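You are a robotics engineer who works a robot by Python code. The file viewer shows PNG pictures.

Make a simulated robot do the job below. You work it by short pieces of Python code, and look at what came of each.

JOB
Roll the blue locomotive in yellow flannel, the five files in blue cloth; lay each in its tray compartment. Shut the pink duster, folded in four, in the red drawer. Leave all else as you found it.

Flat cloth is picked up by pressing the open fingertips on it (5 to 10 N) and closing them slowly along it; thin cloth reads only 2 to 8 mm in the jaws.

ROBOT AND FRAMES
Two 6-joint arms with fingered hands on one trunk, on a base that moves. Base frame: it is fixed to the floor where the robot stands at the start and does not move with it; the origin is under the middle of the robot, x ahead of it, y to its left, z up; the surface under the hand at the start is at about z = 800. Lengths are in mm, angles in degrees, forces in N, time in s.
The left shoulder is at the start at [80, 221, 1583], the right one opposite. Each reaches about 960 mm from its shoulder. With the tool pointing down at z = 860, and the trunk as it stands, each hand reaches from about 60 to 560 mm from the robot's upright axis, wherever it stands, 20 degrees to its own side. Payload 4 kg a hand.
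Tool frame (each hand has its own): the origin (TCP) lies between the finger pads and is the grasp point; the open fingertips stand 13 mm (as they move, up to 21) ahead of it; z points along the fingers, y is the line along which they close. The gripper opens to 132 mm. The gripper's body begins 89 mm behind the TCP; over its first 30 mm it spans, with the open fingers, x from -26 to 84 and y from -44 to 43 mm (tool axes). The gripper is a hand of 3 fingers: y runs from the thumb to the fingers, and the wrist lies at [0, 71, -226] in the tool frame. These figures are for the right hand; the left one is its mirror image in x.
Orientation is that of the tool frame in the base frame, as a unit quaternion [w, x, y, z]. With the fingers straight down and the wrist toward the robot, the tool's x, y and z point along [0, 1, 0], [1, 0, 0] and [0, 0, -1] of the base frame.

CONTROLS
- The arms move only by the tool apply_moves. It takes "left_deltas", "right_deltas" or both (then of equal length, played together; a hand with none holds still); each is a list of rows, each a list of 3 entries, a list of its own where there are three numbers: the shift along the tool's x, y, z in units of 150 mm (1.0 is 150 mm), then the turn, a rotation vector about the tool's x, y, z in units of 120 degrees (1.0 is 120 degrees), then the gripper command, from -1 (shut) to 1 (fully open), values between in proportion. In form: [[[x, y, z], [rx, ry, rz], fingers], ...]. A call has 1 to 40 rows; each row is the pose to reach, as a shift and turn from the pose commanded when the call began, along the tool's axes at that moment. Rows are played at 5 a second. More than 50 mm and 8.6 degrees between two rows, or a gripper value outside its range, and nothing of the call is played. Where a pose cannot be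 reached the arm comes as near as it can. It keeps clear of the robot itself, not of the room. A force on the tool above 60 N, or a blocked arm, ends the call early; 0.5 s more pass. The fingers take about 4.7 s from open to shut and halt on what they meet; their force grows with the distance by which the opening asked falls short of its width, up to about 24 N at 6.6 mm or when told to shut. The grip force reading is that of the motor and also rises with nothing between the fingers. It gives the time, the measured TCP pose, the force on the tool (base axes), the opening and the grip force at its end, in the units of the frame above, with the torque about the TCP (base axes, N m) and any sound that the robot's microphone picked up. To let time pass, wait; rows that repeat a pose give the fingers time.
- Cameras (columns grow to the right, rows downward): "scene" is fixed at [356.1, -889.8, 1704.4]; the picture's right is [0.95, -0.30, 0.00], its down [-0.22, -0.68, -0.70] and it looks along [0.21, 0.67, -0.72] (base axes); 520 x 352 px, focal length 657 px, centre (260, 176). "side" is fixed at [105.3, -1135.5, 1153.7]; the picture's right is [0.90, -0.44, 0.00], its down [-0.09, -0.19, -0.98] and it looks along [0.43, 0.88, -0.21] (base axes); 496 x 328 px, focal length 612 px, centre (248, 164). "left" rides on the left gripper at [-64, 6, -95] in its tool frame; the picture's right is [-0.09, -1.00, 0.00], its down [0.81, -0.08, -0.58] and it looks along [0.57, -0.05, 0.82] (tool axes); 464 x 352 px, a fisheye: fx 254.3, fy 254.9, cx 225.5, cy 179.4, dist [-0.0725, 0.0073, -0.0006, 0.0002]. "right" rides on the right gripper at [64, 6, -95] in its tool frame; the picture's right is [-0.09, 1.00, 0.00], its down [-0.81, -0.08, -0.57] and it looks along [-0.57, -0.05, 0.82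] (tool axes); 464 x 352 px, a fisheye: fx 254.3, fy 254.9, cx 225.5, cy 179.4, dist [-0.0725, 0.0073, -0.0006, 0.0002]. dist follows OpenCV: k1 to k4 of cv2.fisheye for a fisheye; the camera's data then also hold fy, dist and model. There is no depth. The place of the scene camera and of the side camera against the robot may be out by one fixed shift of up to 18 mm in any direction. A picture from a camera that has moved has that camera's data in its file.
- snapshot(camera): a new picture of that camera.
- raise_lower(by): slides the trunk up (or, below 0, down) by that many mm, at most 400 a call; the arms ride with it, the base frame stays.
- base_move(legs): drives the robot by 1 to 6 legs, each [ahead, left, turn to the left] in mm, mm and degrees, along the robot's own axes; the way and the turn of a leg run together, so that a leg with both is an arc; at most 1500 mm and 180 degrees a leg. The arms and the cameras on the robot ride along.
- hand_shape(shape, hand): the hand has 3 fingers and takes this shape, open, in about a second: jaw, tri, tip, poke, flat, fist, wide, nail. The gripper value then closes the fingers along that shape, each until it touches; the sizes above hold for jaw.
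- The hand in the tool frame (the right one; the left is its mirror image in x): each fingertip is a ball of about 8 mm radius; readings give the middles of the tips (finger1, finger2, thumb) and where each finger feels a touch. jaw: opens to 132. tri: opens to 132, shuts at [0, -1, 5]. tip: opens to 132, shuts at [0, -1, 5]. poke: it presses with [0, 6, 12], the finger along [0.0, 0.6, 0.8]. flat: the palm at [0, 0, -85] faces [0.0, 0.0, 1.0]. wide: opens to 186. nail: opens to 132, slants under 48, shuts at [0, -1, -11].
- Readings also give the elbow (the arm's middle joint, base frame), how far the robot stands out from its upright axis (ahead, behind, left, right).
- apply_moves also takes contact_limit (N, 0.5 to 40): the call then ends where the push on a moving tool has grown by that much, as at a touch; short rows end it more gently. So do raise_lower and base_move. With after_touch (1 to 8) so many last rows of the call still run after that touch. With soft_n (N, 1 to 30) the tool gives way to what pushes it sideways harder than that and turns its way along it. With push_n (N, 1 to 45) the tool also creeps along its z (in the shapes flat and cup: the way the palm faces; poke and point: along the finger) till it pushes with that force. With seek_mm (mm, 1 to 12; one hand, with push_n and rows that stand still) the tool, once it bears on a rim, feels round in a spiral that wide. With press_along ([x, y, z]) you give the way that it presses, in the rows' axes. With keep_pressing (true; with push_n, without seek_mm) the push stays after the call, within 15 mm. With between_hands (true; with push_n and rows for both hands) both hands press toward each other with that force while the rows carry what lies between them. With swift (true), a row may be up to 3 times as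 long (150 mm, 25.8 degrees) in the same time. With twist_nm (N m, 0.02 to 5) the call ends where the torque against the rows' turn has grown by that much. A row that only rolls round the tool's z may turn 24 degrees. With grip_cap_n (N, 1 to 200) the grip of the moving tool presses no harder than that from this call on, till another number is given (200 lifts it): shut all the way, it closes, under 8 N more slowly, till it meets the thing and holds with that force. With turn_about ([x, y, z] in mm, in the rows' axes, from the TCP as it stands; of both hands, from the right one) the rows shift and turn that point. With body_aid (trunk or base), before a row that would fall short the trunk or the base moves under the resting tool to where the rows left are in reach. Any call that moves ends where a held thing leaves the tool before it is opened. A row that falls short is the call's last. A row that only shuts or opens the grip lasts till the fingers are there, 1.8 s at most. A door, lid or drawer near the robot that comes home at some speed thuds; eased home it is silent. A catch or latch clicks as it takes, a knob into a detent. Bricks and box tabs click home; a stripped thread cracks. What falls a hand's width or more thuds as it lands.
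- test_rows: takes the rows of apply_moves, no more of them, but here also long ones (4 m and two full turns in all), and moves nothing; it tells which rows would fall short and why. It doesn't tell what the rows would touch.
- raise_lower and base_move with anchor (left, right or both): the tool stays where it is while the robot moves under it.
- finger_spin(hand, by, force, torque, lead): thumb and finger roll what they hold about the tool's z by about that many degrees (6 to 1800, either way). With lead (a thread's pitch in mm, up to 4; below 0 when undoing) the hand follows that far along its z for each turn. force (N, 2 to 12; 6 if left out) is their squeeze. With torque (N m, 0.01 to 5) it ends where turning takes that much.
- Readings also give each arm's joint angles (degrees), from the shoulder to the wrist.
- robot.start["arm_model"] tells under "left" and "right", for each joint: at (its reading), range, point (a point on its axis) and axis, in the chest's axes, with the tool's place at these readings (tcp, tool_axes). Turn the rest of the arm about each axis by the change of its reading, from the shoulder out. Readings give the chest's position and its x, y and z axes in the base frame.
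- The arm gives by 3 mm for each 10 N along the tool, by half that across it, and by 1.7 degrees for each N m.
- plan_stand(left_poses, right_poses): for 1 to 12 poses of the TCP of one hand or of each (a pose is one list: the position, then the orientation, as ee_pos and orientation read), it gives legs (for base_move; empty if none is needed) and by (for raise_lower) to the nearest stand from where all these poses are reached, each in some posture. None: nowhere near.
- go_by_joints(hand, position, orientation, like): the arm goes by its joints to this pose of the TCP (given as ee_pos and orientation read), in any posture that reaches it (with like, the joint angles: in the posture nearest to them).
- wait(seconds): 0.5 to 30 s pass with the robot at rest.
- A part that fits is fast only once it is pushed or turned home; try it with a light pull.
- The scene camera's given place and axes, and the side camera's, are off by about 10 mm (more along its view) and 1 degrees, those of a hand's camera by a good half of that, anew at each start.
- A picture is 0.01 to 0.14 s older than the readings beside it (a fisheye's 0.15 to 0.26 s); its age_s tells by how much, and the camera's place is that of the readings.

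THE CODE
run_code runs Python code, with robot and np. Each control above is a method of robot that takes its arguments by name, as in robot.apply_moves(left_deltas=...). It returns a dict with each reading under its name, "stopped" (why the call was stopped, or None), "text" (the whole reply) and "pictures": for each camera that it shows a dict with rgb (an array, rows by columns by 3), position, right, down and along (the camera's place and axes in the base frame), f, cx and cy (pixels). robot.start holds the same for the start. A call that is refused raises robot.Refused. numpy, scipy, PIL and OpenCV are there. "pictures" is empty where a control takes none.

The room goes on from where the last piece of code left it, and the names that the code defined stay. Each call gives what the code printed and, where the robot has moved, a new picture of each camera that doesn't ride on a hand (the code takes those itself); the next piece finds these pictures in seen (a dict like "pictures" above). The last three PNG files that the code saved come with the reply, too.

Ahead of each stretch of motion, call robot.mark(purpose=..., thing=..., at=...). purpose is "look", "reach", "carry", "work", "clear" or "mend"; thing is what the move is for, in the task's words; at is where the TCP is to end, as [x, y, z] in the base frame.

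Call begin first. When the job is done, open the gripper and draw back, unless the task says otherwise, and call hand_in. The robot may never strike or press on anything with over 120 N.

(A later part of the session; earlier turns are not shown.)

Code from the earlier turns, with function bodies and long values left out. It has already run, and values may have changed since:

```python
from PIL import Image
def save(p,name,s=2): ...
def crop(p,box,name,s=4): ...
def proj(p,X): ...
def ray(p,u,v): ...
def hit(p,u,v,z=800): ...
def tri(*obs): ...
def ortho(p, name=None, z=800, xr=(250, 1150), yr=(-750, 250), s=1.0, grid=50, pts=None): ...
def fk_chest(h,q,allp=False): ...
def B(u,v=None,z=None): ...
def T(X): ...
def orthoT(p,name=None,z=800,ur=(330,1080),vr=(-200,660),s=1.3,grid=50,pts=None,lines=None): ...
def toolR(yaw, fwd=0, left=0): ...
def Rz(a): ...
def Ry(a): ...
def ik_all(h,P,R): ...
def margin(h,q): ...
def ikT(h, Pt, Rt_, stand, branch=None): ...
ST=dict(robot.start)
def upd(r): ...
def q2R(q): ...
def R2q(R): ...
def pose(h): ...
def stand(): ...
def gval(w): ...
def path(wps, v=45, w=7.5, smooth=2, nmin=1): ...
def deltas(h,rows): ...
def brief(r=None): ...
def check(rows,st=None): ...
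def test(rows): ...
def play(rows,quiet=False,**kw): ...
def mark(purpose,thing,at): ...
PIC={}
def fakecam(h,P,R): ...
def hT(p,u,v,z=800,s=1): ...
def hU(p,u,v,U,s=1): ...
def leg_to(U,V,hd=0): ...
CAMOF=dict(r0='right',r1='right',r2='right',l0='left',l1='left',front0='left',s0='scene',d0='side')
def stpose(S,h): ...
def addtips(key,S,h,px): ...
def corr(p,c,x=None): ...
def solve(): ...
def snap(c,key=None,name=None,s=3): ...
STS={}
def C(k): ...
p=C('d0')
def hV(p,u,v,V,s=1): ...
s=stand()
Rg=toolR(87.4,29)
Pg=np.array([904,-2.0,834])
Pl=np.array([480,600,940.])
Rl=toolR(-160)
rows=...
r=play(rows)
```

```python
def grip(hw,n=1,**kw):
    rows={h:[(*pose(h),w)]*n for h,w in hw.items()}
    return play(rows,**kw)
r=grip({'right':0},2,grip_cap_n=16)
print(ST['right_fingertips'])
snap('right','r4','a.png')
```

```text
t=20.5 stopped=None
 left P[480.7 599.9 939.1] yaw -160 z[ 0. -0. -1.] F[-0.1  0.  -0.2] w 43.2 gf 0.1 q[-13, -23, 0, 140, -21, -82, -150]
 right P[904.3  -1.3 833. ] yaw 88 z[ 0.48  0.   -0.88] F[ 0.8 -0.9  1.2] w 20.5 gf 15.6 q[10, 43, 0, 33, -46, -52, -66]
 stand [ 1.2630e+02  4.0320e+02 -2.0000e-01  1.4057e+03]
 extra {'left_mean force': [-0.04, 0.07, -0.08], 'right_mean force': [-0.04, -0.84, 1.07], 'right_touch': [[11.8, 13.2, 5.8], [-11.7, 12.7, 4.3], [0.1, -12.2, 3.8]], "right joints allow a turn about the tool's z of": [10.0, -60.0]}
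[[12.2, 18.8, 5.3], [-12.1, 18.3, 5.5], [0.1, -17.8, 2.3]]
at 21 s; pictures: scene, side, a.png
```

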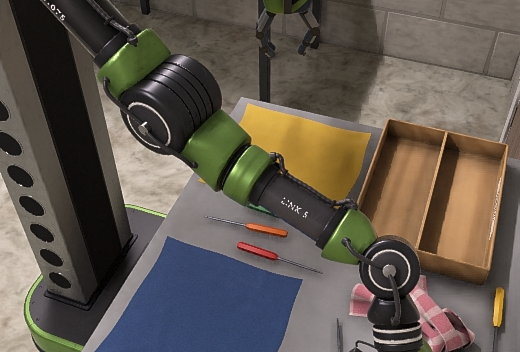

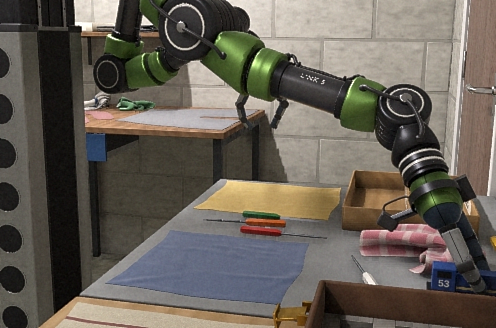

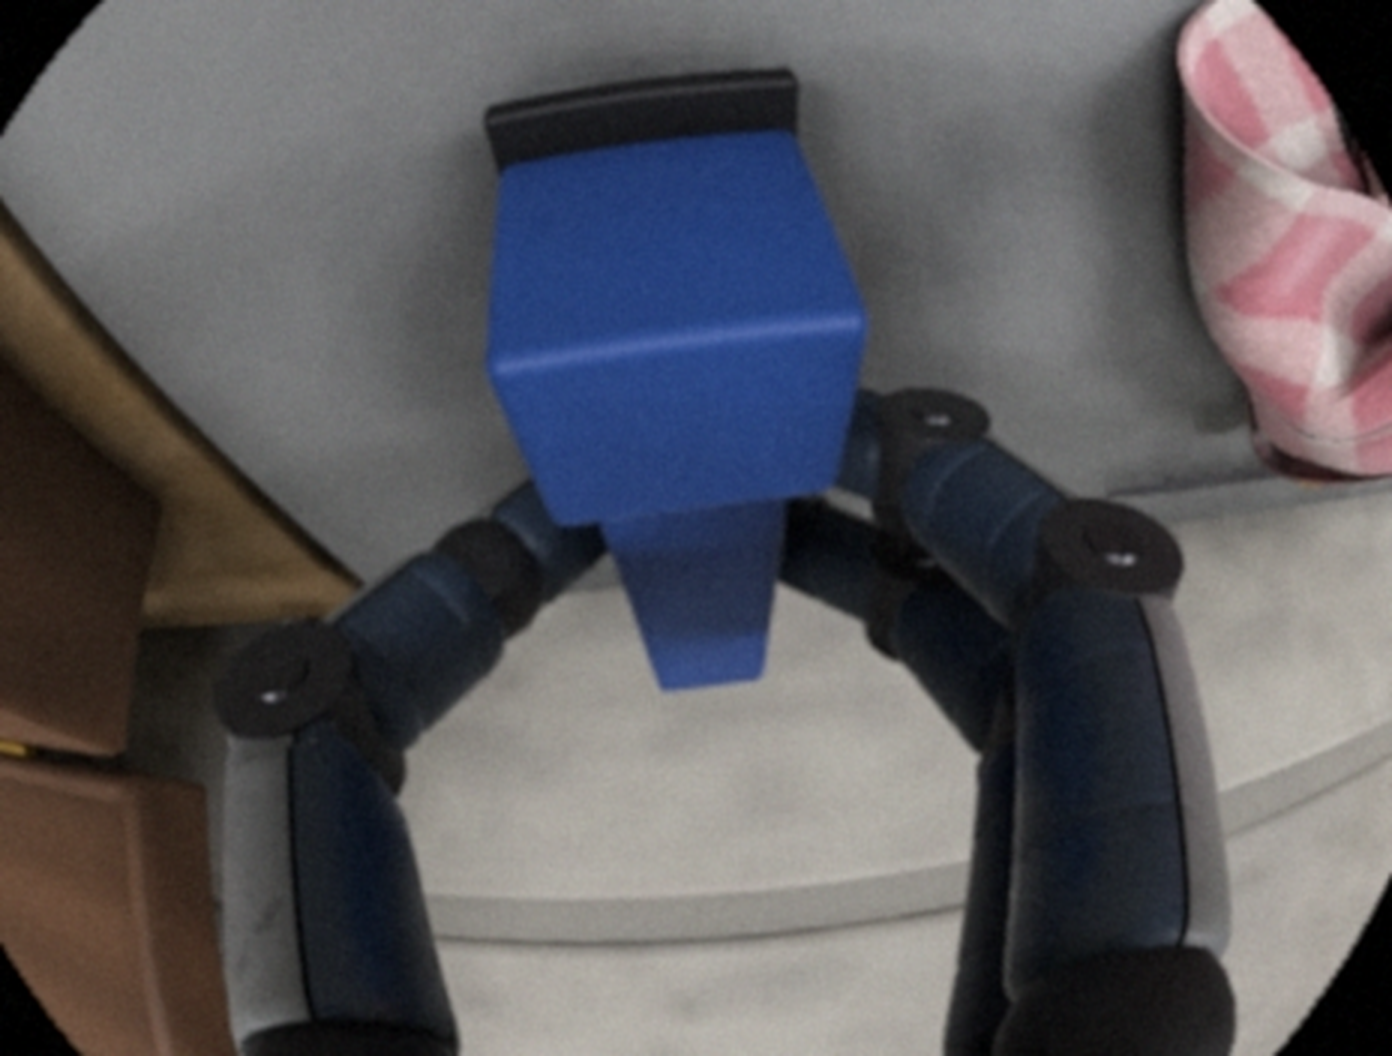

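```python
P,R=pose('right'); Rz_=lambda d: Rz(np.radians(d))
wp=[(P+[-6,0,32],R,0),((800,45,900),Rz_(15)@R,0),((575,385,890),Rz_(88)@R,0),((540,438,862),Rz_(91.5)@R,0),((540,438,842),Rz_(91.5)@R,0)]
rows=path({'right':wp},v=[20,38,40,25,14]); check(rows); r=test(rows)
print([ikT('right',a,b,stand(),-1)[0].round().astype(int).tolist() for a,b,_ in rows['right'][::3]])
if 'fall short' not in r['text']:
    mark('carry','blue locomotive onto the yellow flannel',(540,438,835))
    r=play(rows); snap('right','r5','a.png'); snap('left','l5','b.png')
```

```text
right n 22 min margin 25.7 end q [-29, -11, 0, 109, 1, -51, -140]
every row is in reach
right fingertips at the last pose, as now bent (base frame): [[677.0, 6.0, 832.0], [691.0, 22.0, 843.0], [711.0, -10.0, 839.0]]
[[11, 44, 0, 31, -47, -52, -65], [11, 28, 0, 65, -36, -62, -86], [10, 12, 0, 92, -24, -64, -107], [4, 2, 0, 105, -12, -61, -123], [-4, -6, 0, 112, -2, -60, -136], [-16, -9, 0, 115, 5, -59, -146], [-26, -11, 0, 113, 2, -55, -142], [-29, -11, 0, 109, 1, -51, -140]]
t=25.8 stopped=None
 left P[480.6 600.5 938.9] yaw -160 z[ 0. -0. -1.] F[-0.1 -0.1  0. ] w 43.2 gf 0.0 q[-13, -23, 0, 139, -21, -82, -150]
 right P[540.2 439.1 842.6] yaw 179 z[-0.01  0.48 -0.88] F[-0.4  0.2 -1.2] w 20.2 gf 16.3 q[-29, -11, 0, 110, 1, -52, -140]
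 stand [ 1.2480e+02  4.0400e+02 -2.0000e-01  1.4057e+03]
 extra {'right_touch': [[10.8, 11.5, 5.7], [-11.1, 11.9, 5.6], [0.1, -13.5, 4.1]], "right joints allow a turn about the tool's z of": [100.0, -20.0]}
at 26 s; pictures: scene, side, a.png, b.png
```

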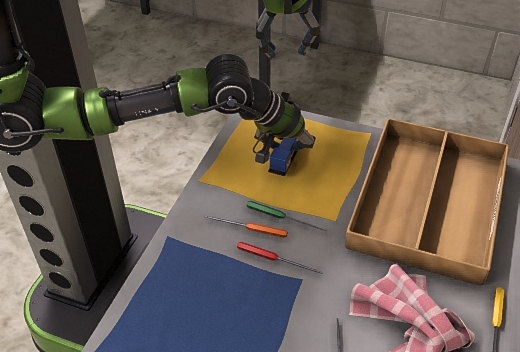

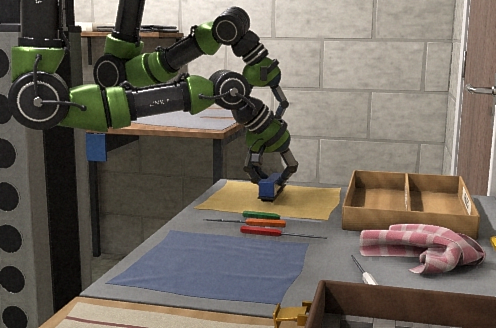

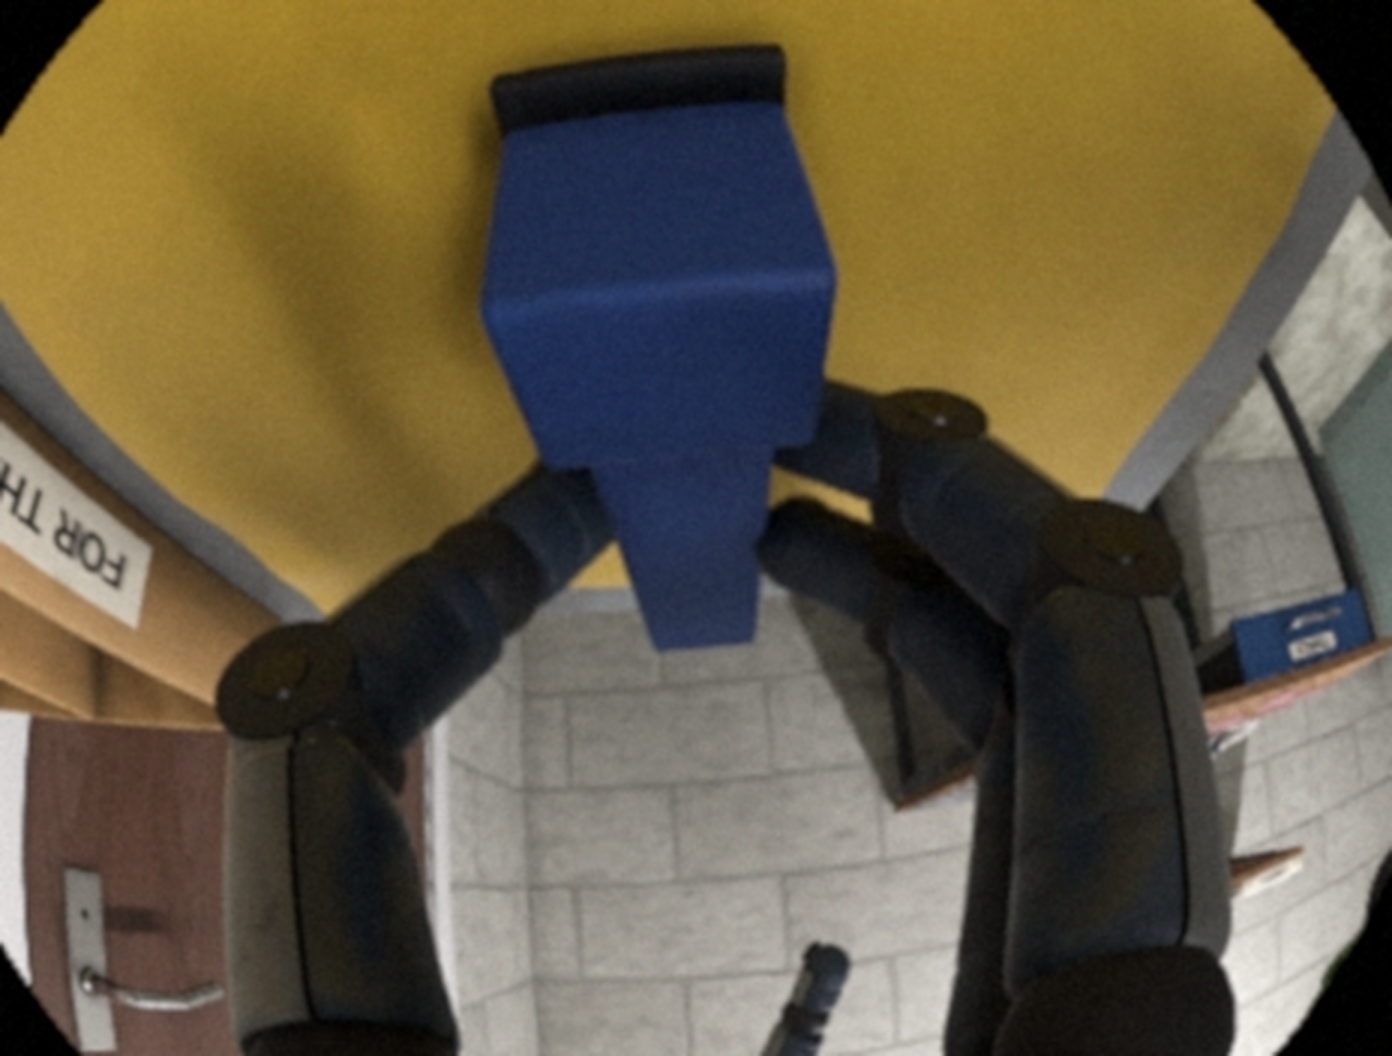

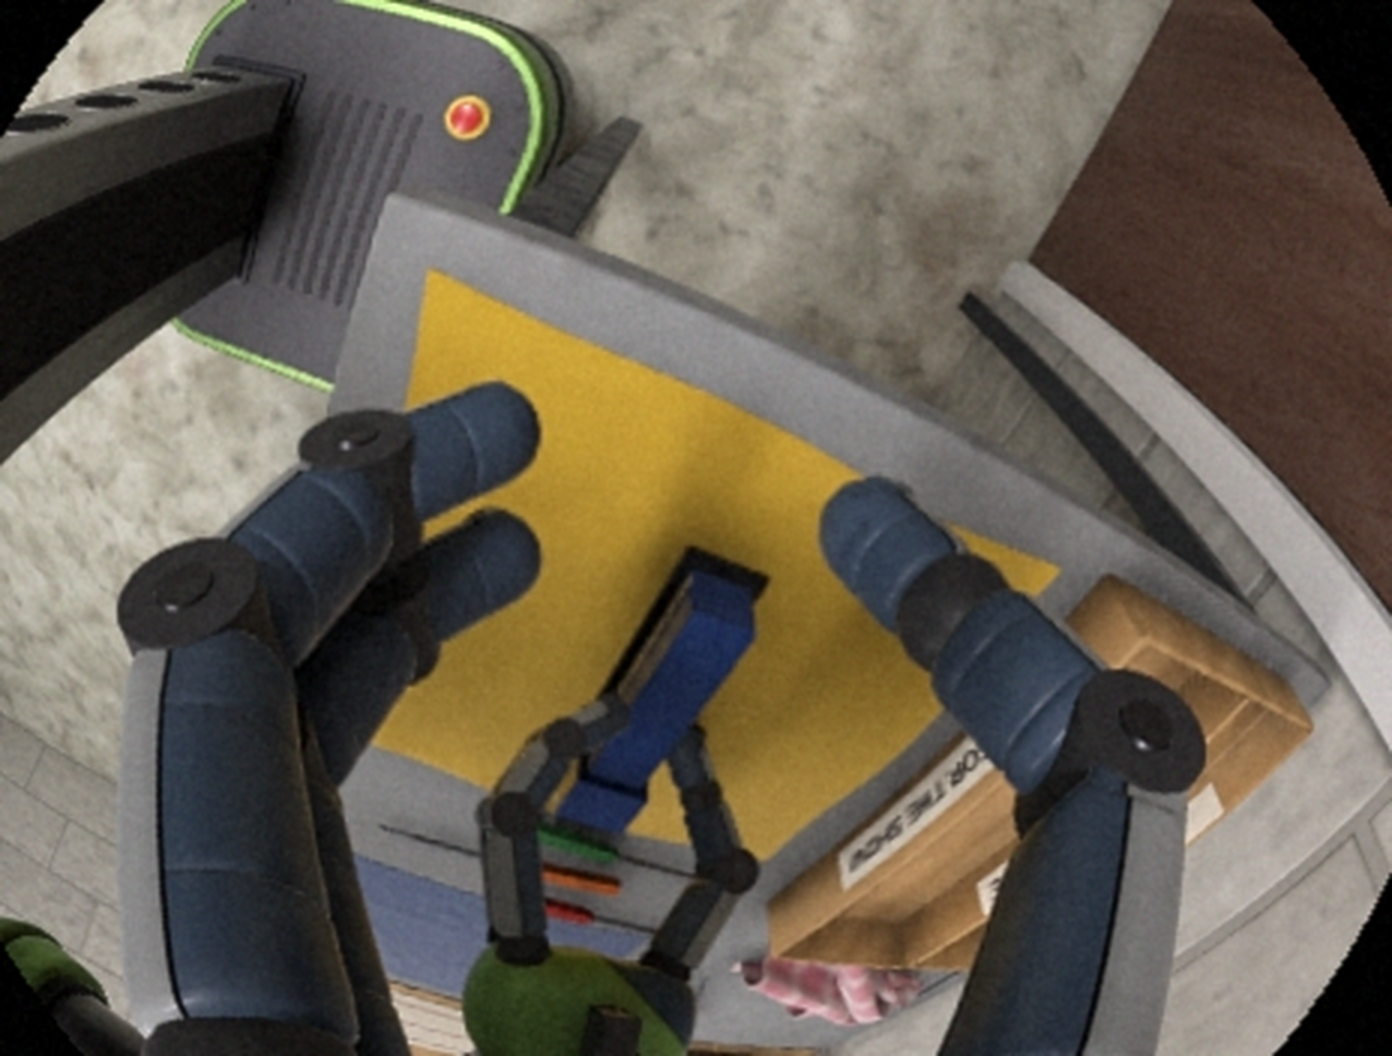

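```python
P,R=pose('right')
rows={'right':[(P+[0,0,-d],R,0) for d in (1.5,3,4.5,6,7.5)]}
r=play(rows,contact_limit=3.5)
snap('right','r6','a.png')
```

```text
t=27.1 stopped=stopped in row 4 (right hand): the force on the tool changed by as much as was asked; the commanded pose now lies on the row's line, as far along as the tool got
 left P[480.6 600.5 938.9] yaw -160 z[ 0. -0. -1.] F[ 0.   0.  -0.1] w 43.2 gf 0.0 q[-13, -23, 0, 139, -21, -82, -150]
 right P[540.2 438.6 841.4] yaw 179 z[-0.01  0.48 -0.88] F[-0.1 -0.6 -0.1] w 20.2 gf 15.9 q[-29, -11, 0, 109, 1, -51, -140]
 stand [ 1.2470e+02  4.0390e+02 -2.0000e-01  1.4057e+03]
 extra {'right_touch': [[11.2, 12.3, 4.9], [-12.1, 12.4, 6.0], [-0.5, -12.5, 3.5]], "right joints allow a turn about the tool's z of": [100.0, -20.0], 'stopped in row 4 (right hand)': "the force on the tool changed by as much as was asked; the commanded pose now lies on the row's line, as far along as the tool got"}
at 27 s; pictures: scene, side, a.png
```

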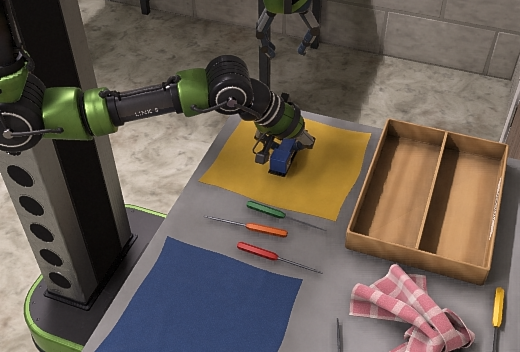

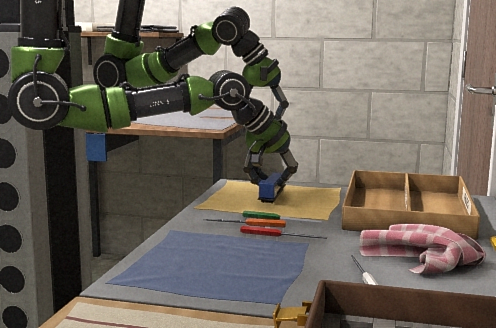

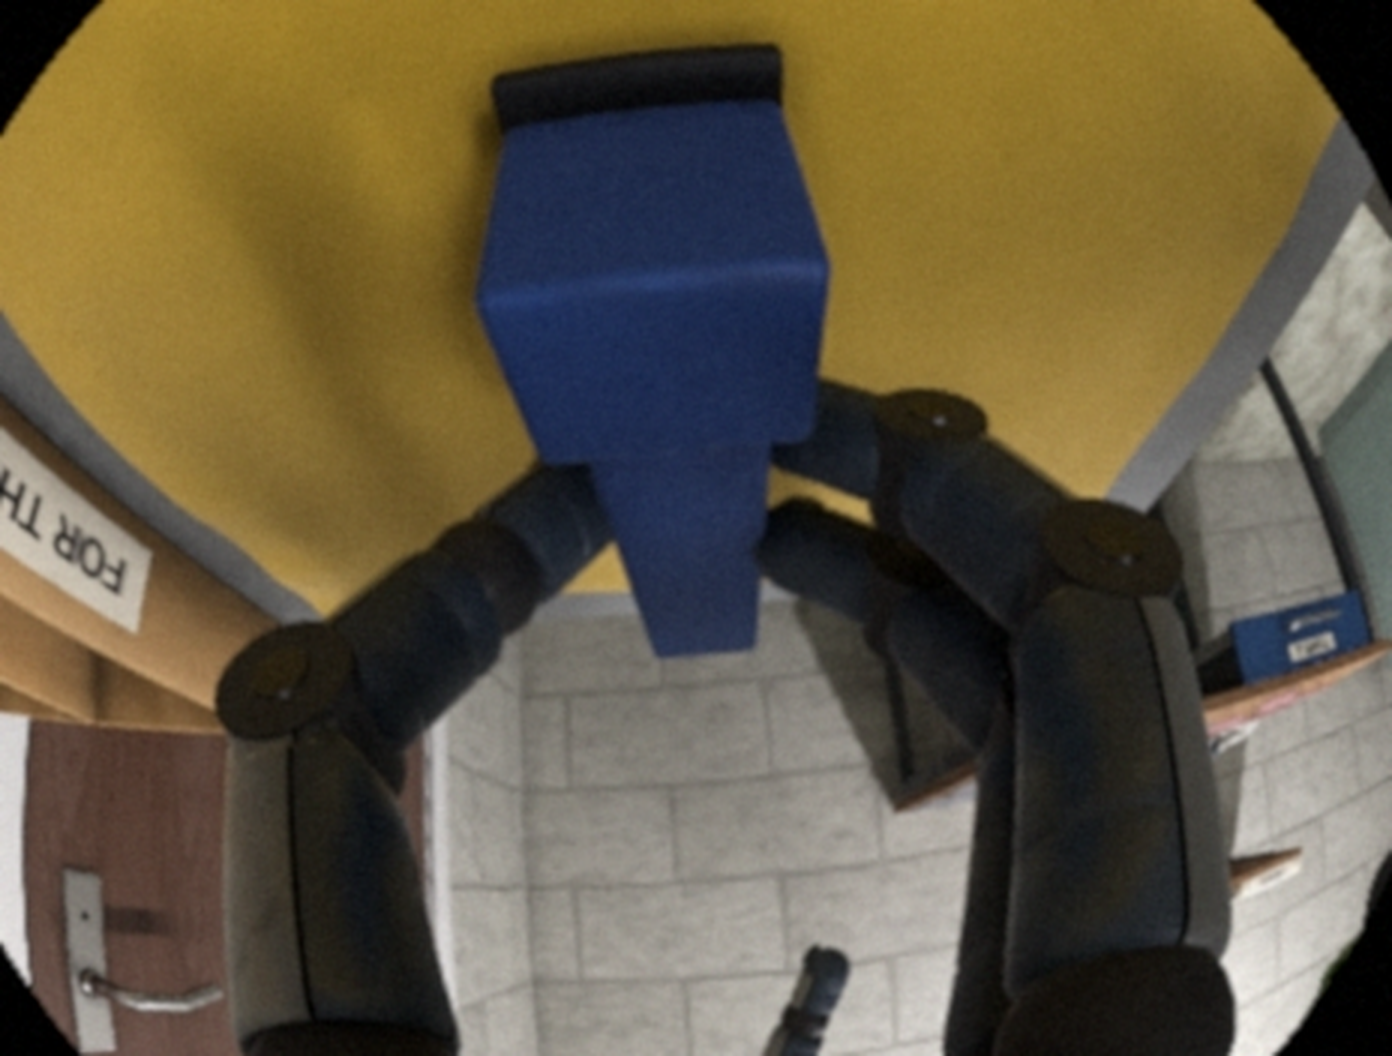

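```python
mark('clear','blue locomotive',(540,430,880))
r=grip({'right':46},1,quiet=True)
P,R=pose('right'); PL,RL=pose('left')
rows=path({'right':[(P+[0,-6,42],R,46),((470,360,880),toolR(178,0,8),34),((438,349,838),toolR(178),34)],
           'left':[(PL+[-5,-8,-8],toolR(-164),34),((450,550,880),toolR(-175),34),((438,541,838),toolR(-178),34)]},v=[22,35,25]); check(rows); r=test(rows)
if 'fall short' not in r['text']:
    mark('reach','near edge of the yellow flannel',(438,349,815))
    r=play(rows); pr=snap('right','r7','a.png'); pl=snap('left','l7','b.png')
    a=orthoT(pr,z=802,ur=(360,600),vr=(280,610),s=2.2,grid=20); b=orthoT(pl,z=802,ur=(360,600),vr=(280,610),s=2.2,grid=20)
    I=Image.new('RGB',(a.width*2,a.height)); I.paste(b,(0,0)); I.paste(a,(a.width,0)); I.save('c.png')
```

```text
right n 9 min margin 21.7 end q [-45, -22, 0, 122, -30, -72, -131]
left n 9 min margin 8.5 end q [-27, -30, 0, 127, -21, -62, -146]
every row is in reach
left fingertips at the last pose, as now bent (base frame): [[665.0, 171.0, 833.0], [651.0, 152.0, 833.0], [706.0, 125.0, 835.0]]
right fingertips at the last pose, as now bent (base frame): [[529.0, 7.0, 831.0], [545.0, 25.0, 831.0], [584.0, -25.0, 833.0]]
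t=31.5 stopped=None
 left P[439.2 540.2 839. ] yaw -178 z[ 0. -0. -1.] F[0.  0.1 0.1] w 34.9 gf 0.2 q[-28, -31, 0, 127, -21, -62, -146]
 right P[437.7 349.5 836.6] yaw 178 z[-0. -0. -1.] F[ 0.3 -0.2  0.4] w 34.2 gf 0.1 q[-46, -22, 0, 122, -30, -73, -130]
 stand [ 1.2400e+02  4.0380e+02 -2.0000e-01  1.4057e+03]
 extra {"left joints allow a turn about the tool's z of": [10.0, -80.0], "right joints allow a turn about the tool's z of": [60.0, -30.0]}
at 32 s; pictures: scene, side, a.png, b.png, c.png
```

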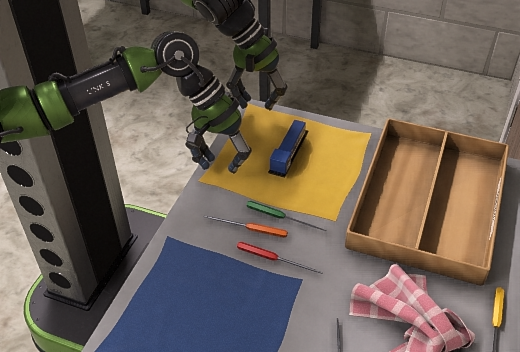

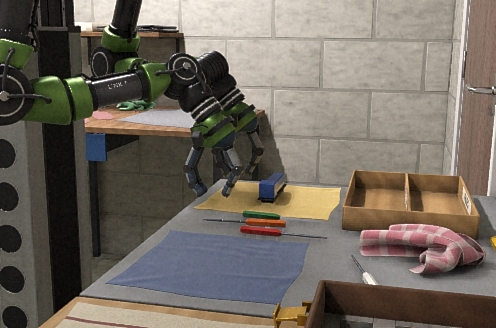

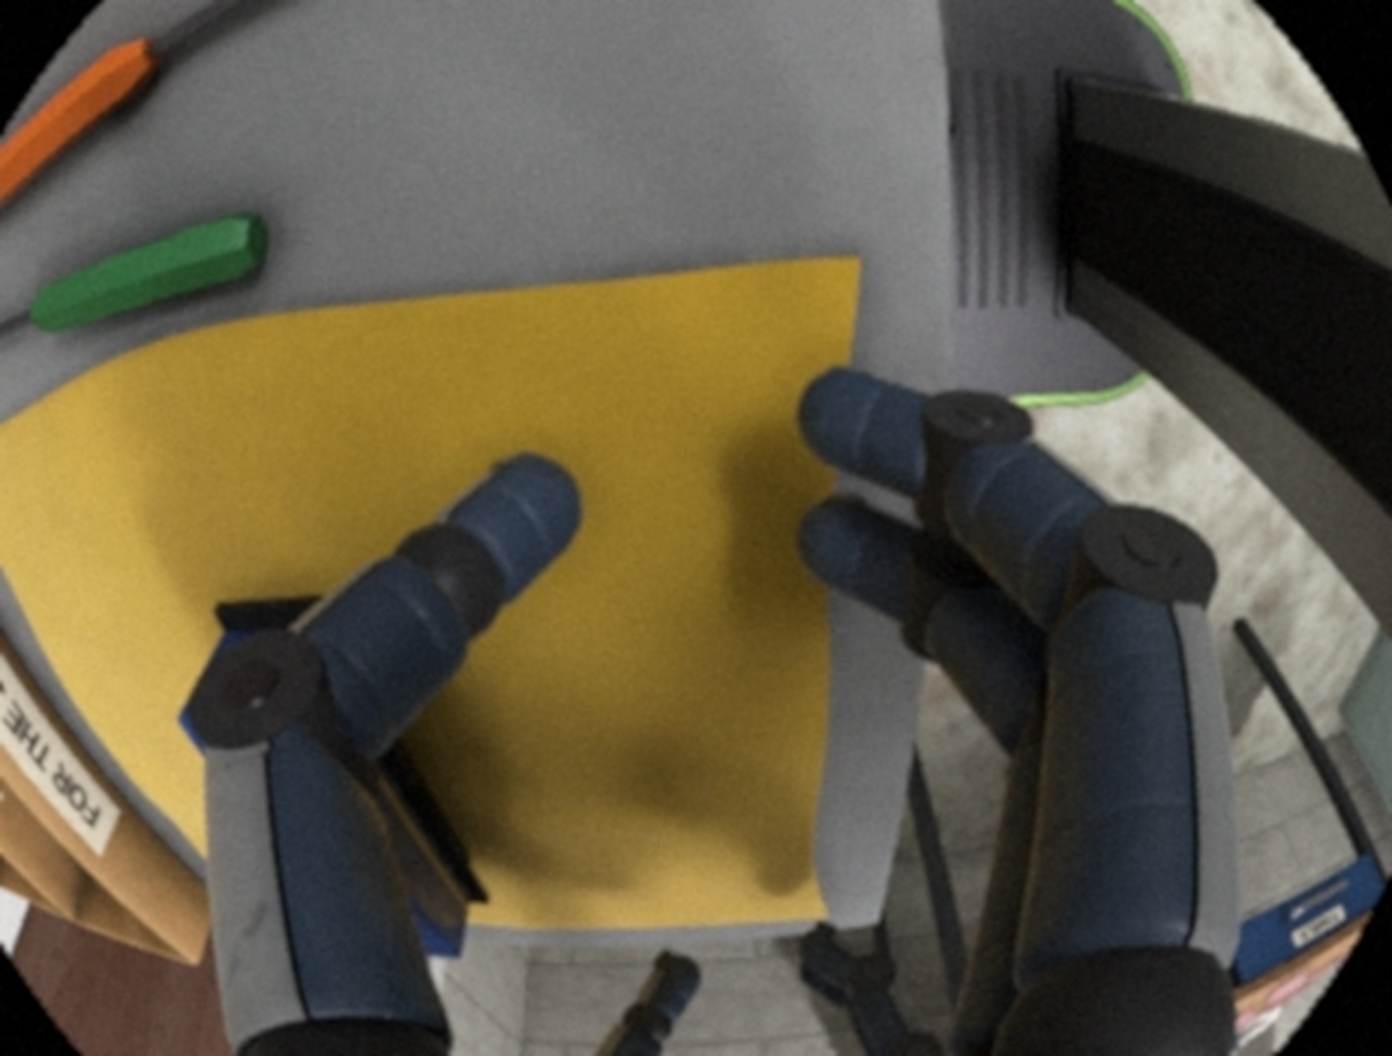

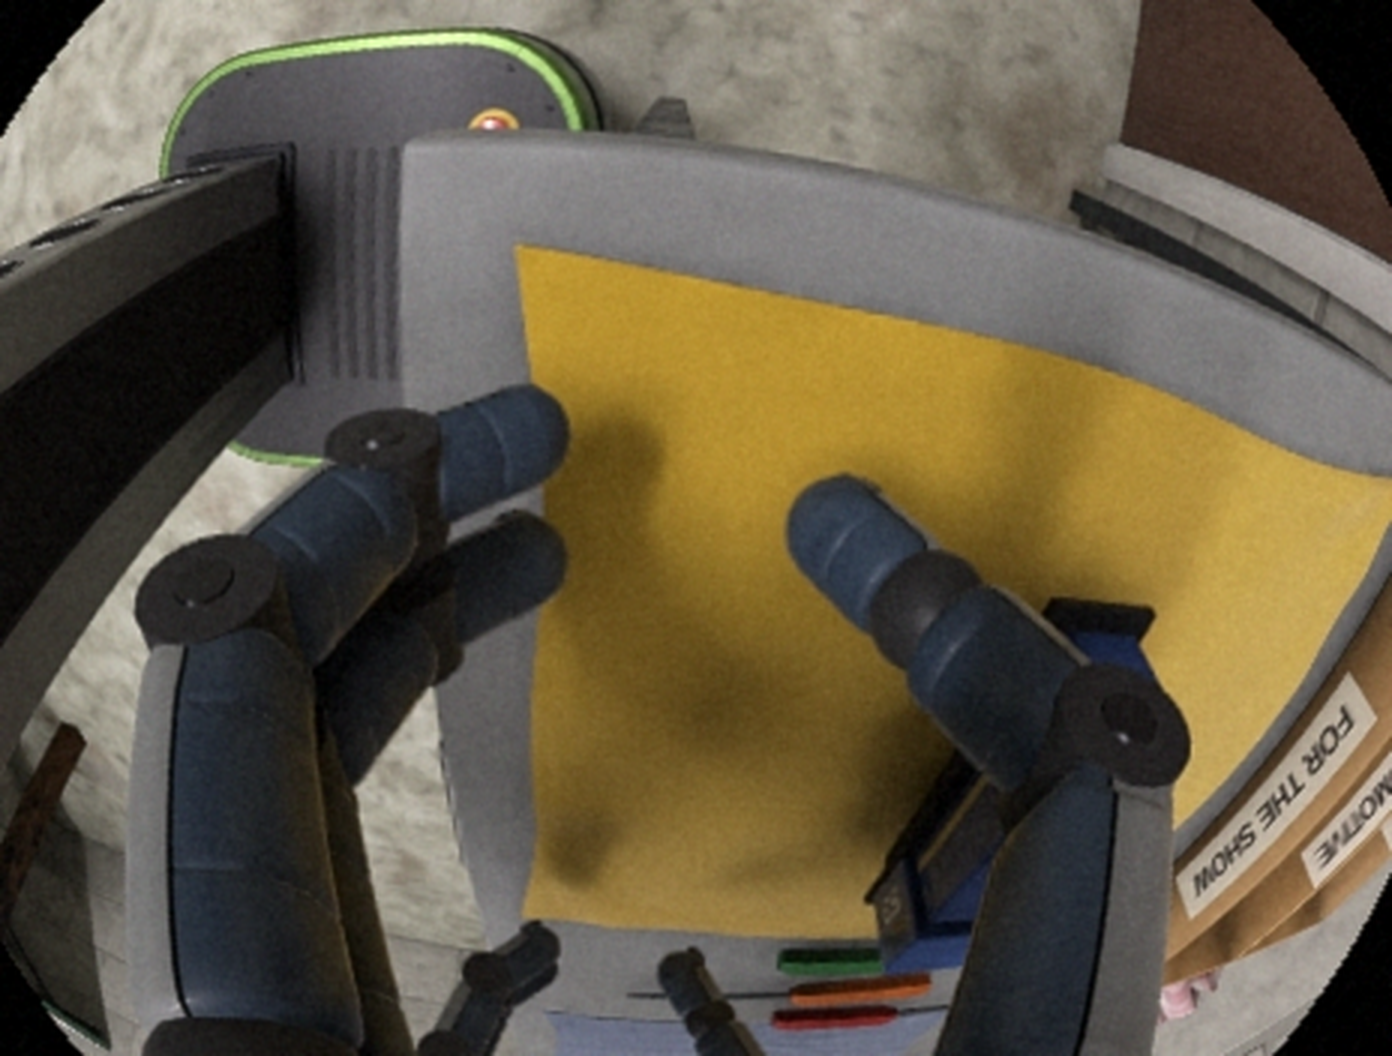

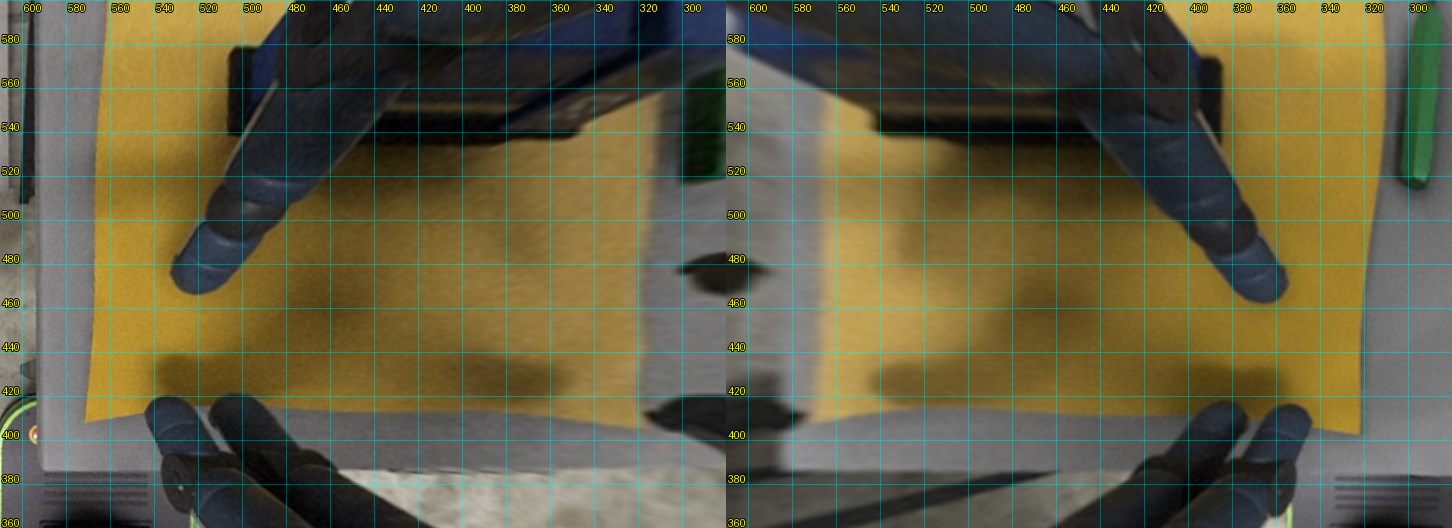

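```python
rows=path({'right':[((439,349,818),toolR(178),34)],'left':[((445,541,818),toolR(-178),34)]},v=12,smooth=1)
r=play(rows,quiet=True)
r=grip({'right':34,'left':34},5,push_n=7)
print(r['text'])
```

```text
t=34.0 stopped=None
 left P[444.2 541.3 814.9] yaw -178 z[-0. -0. -1.] F[-0.6  0.8  7.1] w 33.3 gf 0.1 q[-26, -30, 0, 123, -21, -58, -145]
 right P[439.6 349.  815. ] yaw 178 z[-0. -0. -1.] F[-0.6 -1.4  8.3] w 34.6 gf 0.0 q[-46, -22, 0, 118, -31, -69, -128]
 stand [ 1.2280e+02  4.0360e+02 -2.0000e-01  1.4058e+03]
 extra {'left_mean force': [0.13, 0.85, 5.26], 'right_mean force': [-0.72, -0.28, 5.13], "left joints allow a turn about the tool's z of": [10.0, -80.0], "right joints allow a turn about the tool's z of": [70.0, -30.0]}
time: 34.0
left_ee_pos: [685.9, 141.1, 814.9]
left_orientation: [-0.001, -0.449, 0.894, 0.0]
left_wrist_force: [0.0, 1.0, 7.1]
left_mean force: [0.13, 0.85, 5.26]
left_torque: [0.04, 0.03, -0.02]
left_gripper_width: 33.3
left_finger_force: 0.1
left_shape: jaw
left_fingertips: [[-12.8, 23.8, 4.7], [11.9, 25.0, 5.1], [-0.1, -25.3, 3.6]]
left_joint angles: [-26.4, -29.9, 0.0, 122.6, -21.3, -58.3, -145.4]
left_elbow: [488.0, 497.0, 1062.0]
right_ee_pos: [561.3, -5.4, 815.0]
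right_orientation: [-0.001, -0.413, 0.911, 0.0]
right_wrist_force: [-1.4, -0.7, 8.3]
right_mean force: [-0.72, -0.28, 5.13]
right_torque: [0.12, 0.08, 0.04]
right_gripper_width: 34.6
right_finger_force: 0.0
right_shape: jaw
right_fingertips: [[11.9, 24.3, 5.0], [-11.6, 25.2, 4.4], [0.2, -25.6, 3.9]]
right_joint angles: [-45.7, -22.1, 0.0, 117.8, -30.6, -69.3, -128.2]
right_elbow: [166.0, 3.0, 1044.0]
left joints allow a turn about the tool's z of: [10.0, -80.0]
right joints allow a turn about the tool's z of: [70.0, -30.0]
trunk travel left (down, up): [-658.0, 182.0]
robot x, y, heading: [348.7, 234.6, -39.2]
stands out: [390.0, 290.0, 360.0, 370.0]
chest position: [349.4, 236.4, 1405.8]
chest axes: [[0.7738, -0.6334, 0.0004], [0.6334, 0.7738, 0.0], [-0.0003, 0.0002, 1.0]]
at 34 s; pictures: scene, side
```

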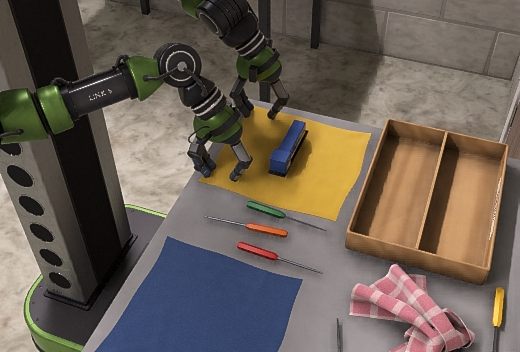

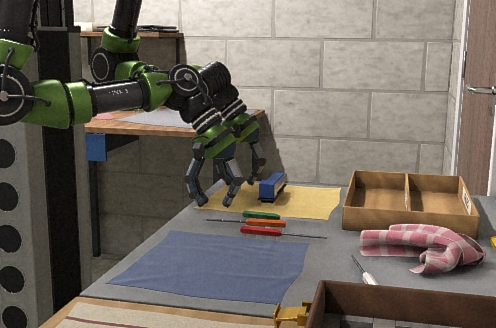

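```python
def pinch_rows(h,w0,shift,n=7,extra=2):
    P,R=pose(h); out=[]
    for k in range(1,n+1):
        f=k/n; w=w0*(1-f)
        out.append((P+np.array(shift,float)*f,R,w if w>12 else 0))
    return out+[out[-1]]*extra
mark('work','pinch the near edge of the yellow flannel',(454,349,815))
rows={h:pinch_rows(h,34,(14,0,0)) for h in ['left','right']}
r=play(rows,push_n=7,grip_cap_n=14)
print(ST['left_fingertips'],ST['right_fingertips'])
pr=snap('right','r8','a.png'); pl=snap('left','l8','b.png')
```

```text
t=36.4 stopped=None
 left P[458.8 540.3 815.2] yaw -178 z[ 0.01 -0.   -1.  ] F[ 0.3 -0.   8.1] w 0.0 gf 14.1 q[-25, -28, 0, 122, -20, -58, -147]
 right P[452.9 349.5 812.1] yaw 178 z[ 0.01  0.   -1.  ] F[-2.   0.1  8.2] w 8.6 gf 13.9 q[-44, -21, 0, 116, -30, -68, -130]
 stand [ 1.2240e+02  4.0370e+02 -2.0000e-01  1.4057e+03]
 extra {'left_mean force': [-0.62, 0.87, 9.47], 'right_mean force': [-1.76, 1.35, 9.13], "left joints allow a turn about the tool's z of": [10.0, -80.0], "right joints allow a turn about the tool's z of": [70.0, -30.0]}
[[-12.6, 3.0, 4.6], [11.6, 2.8, 6.3], [0.1, -6.6, 4.3]] [[11.7, 6.5, 1.5], [-12.1, 5.6, 2.5], [-0.3, -5.0, 0.1]]
at 37 s; pictures: scene, side, a.png, b.png
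```

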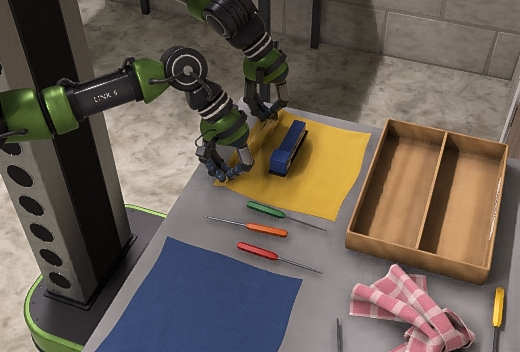

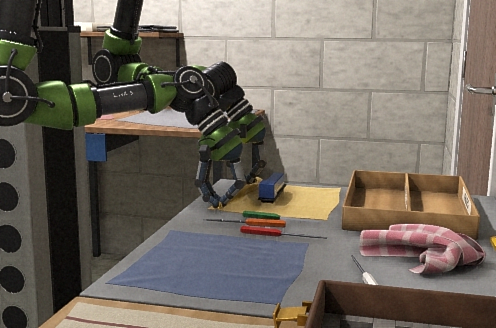

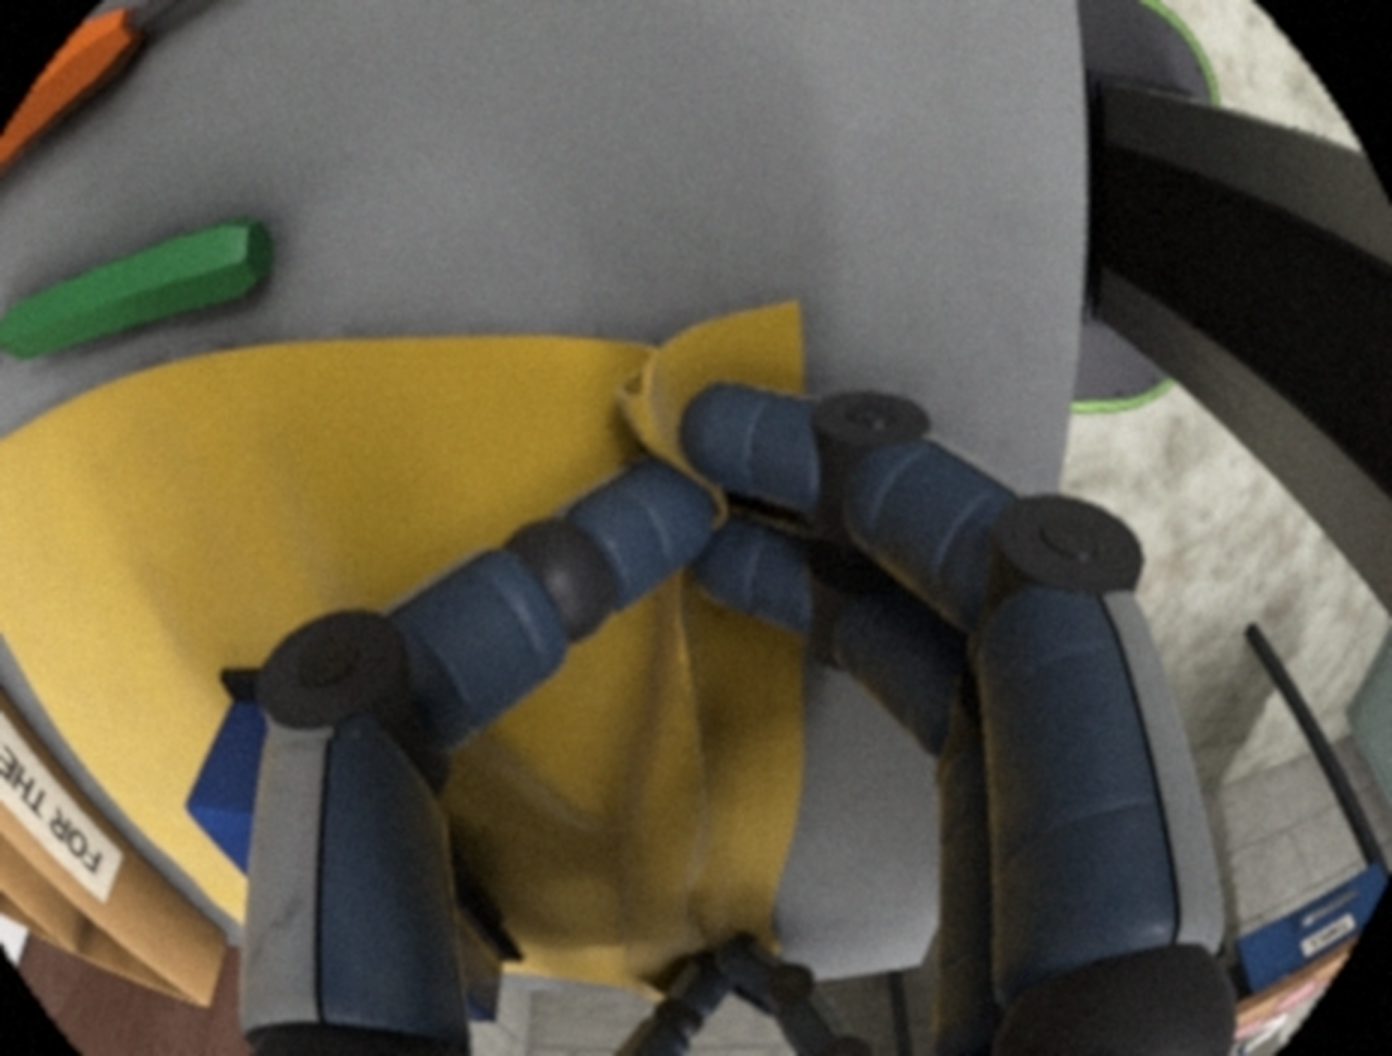

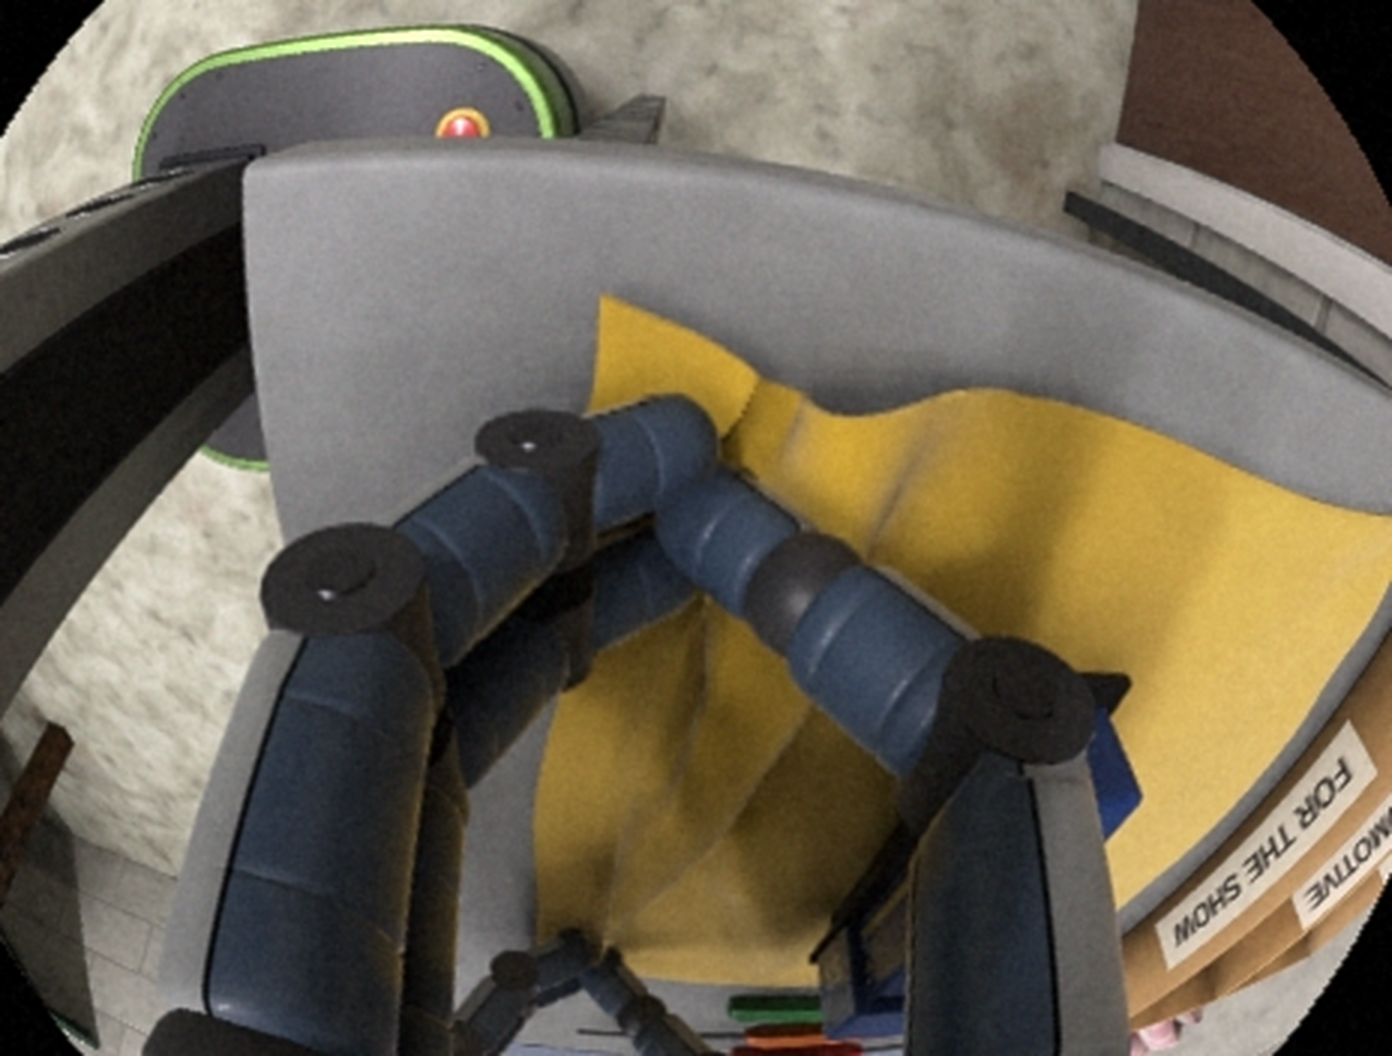

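```python
rows=path({h:[(pose(h)[0]+[0,0,12],None,0)] for h in ['left','right']},v=8,smooth=1)
r=play(rows)
pl=snap('left','l9','b.png'); pr=snap('right','r9','a.png')
```

```text
t=37.7 stopped=None
 left P[458.6 541.1 824. ] yaw -178 z[-0. -0. -1.] F[-0.3  0.3 -0.2] w 0.0 gf 14.1 q[-25, -28, 0, 123, -20, -60, -148]
 right P[453.3 348.5 821.3] yaw 178 z[ 0.01  0.   -1.  ] F[ 0.  -0.4 -0.5] w 8.0 gf 14.3 q[-44, -21, 0, 118, -30, -69, -131]
 stand [ 1.2390e+02  4.0380e+02 -2.0000e-01  1.4057e+03]
 extra {"left joints allow a turn about the tool's z of": [10.0, -80.0], "right joints allow a turn about the tool's z of": [70.0, -30.0]}
at 39 s; pictures: scene, side, b.png, a.png
```

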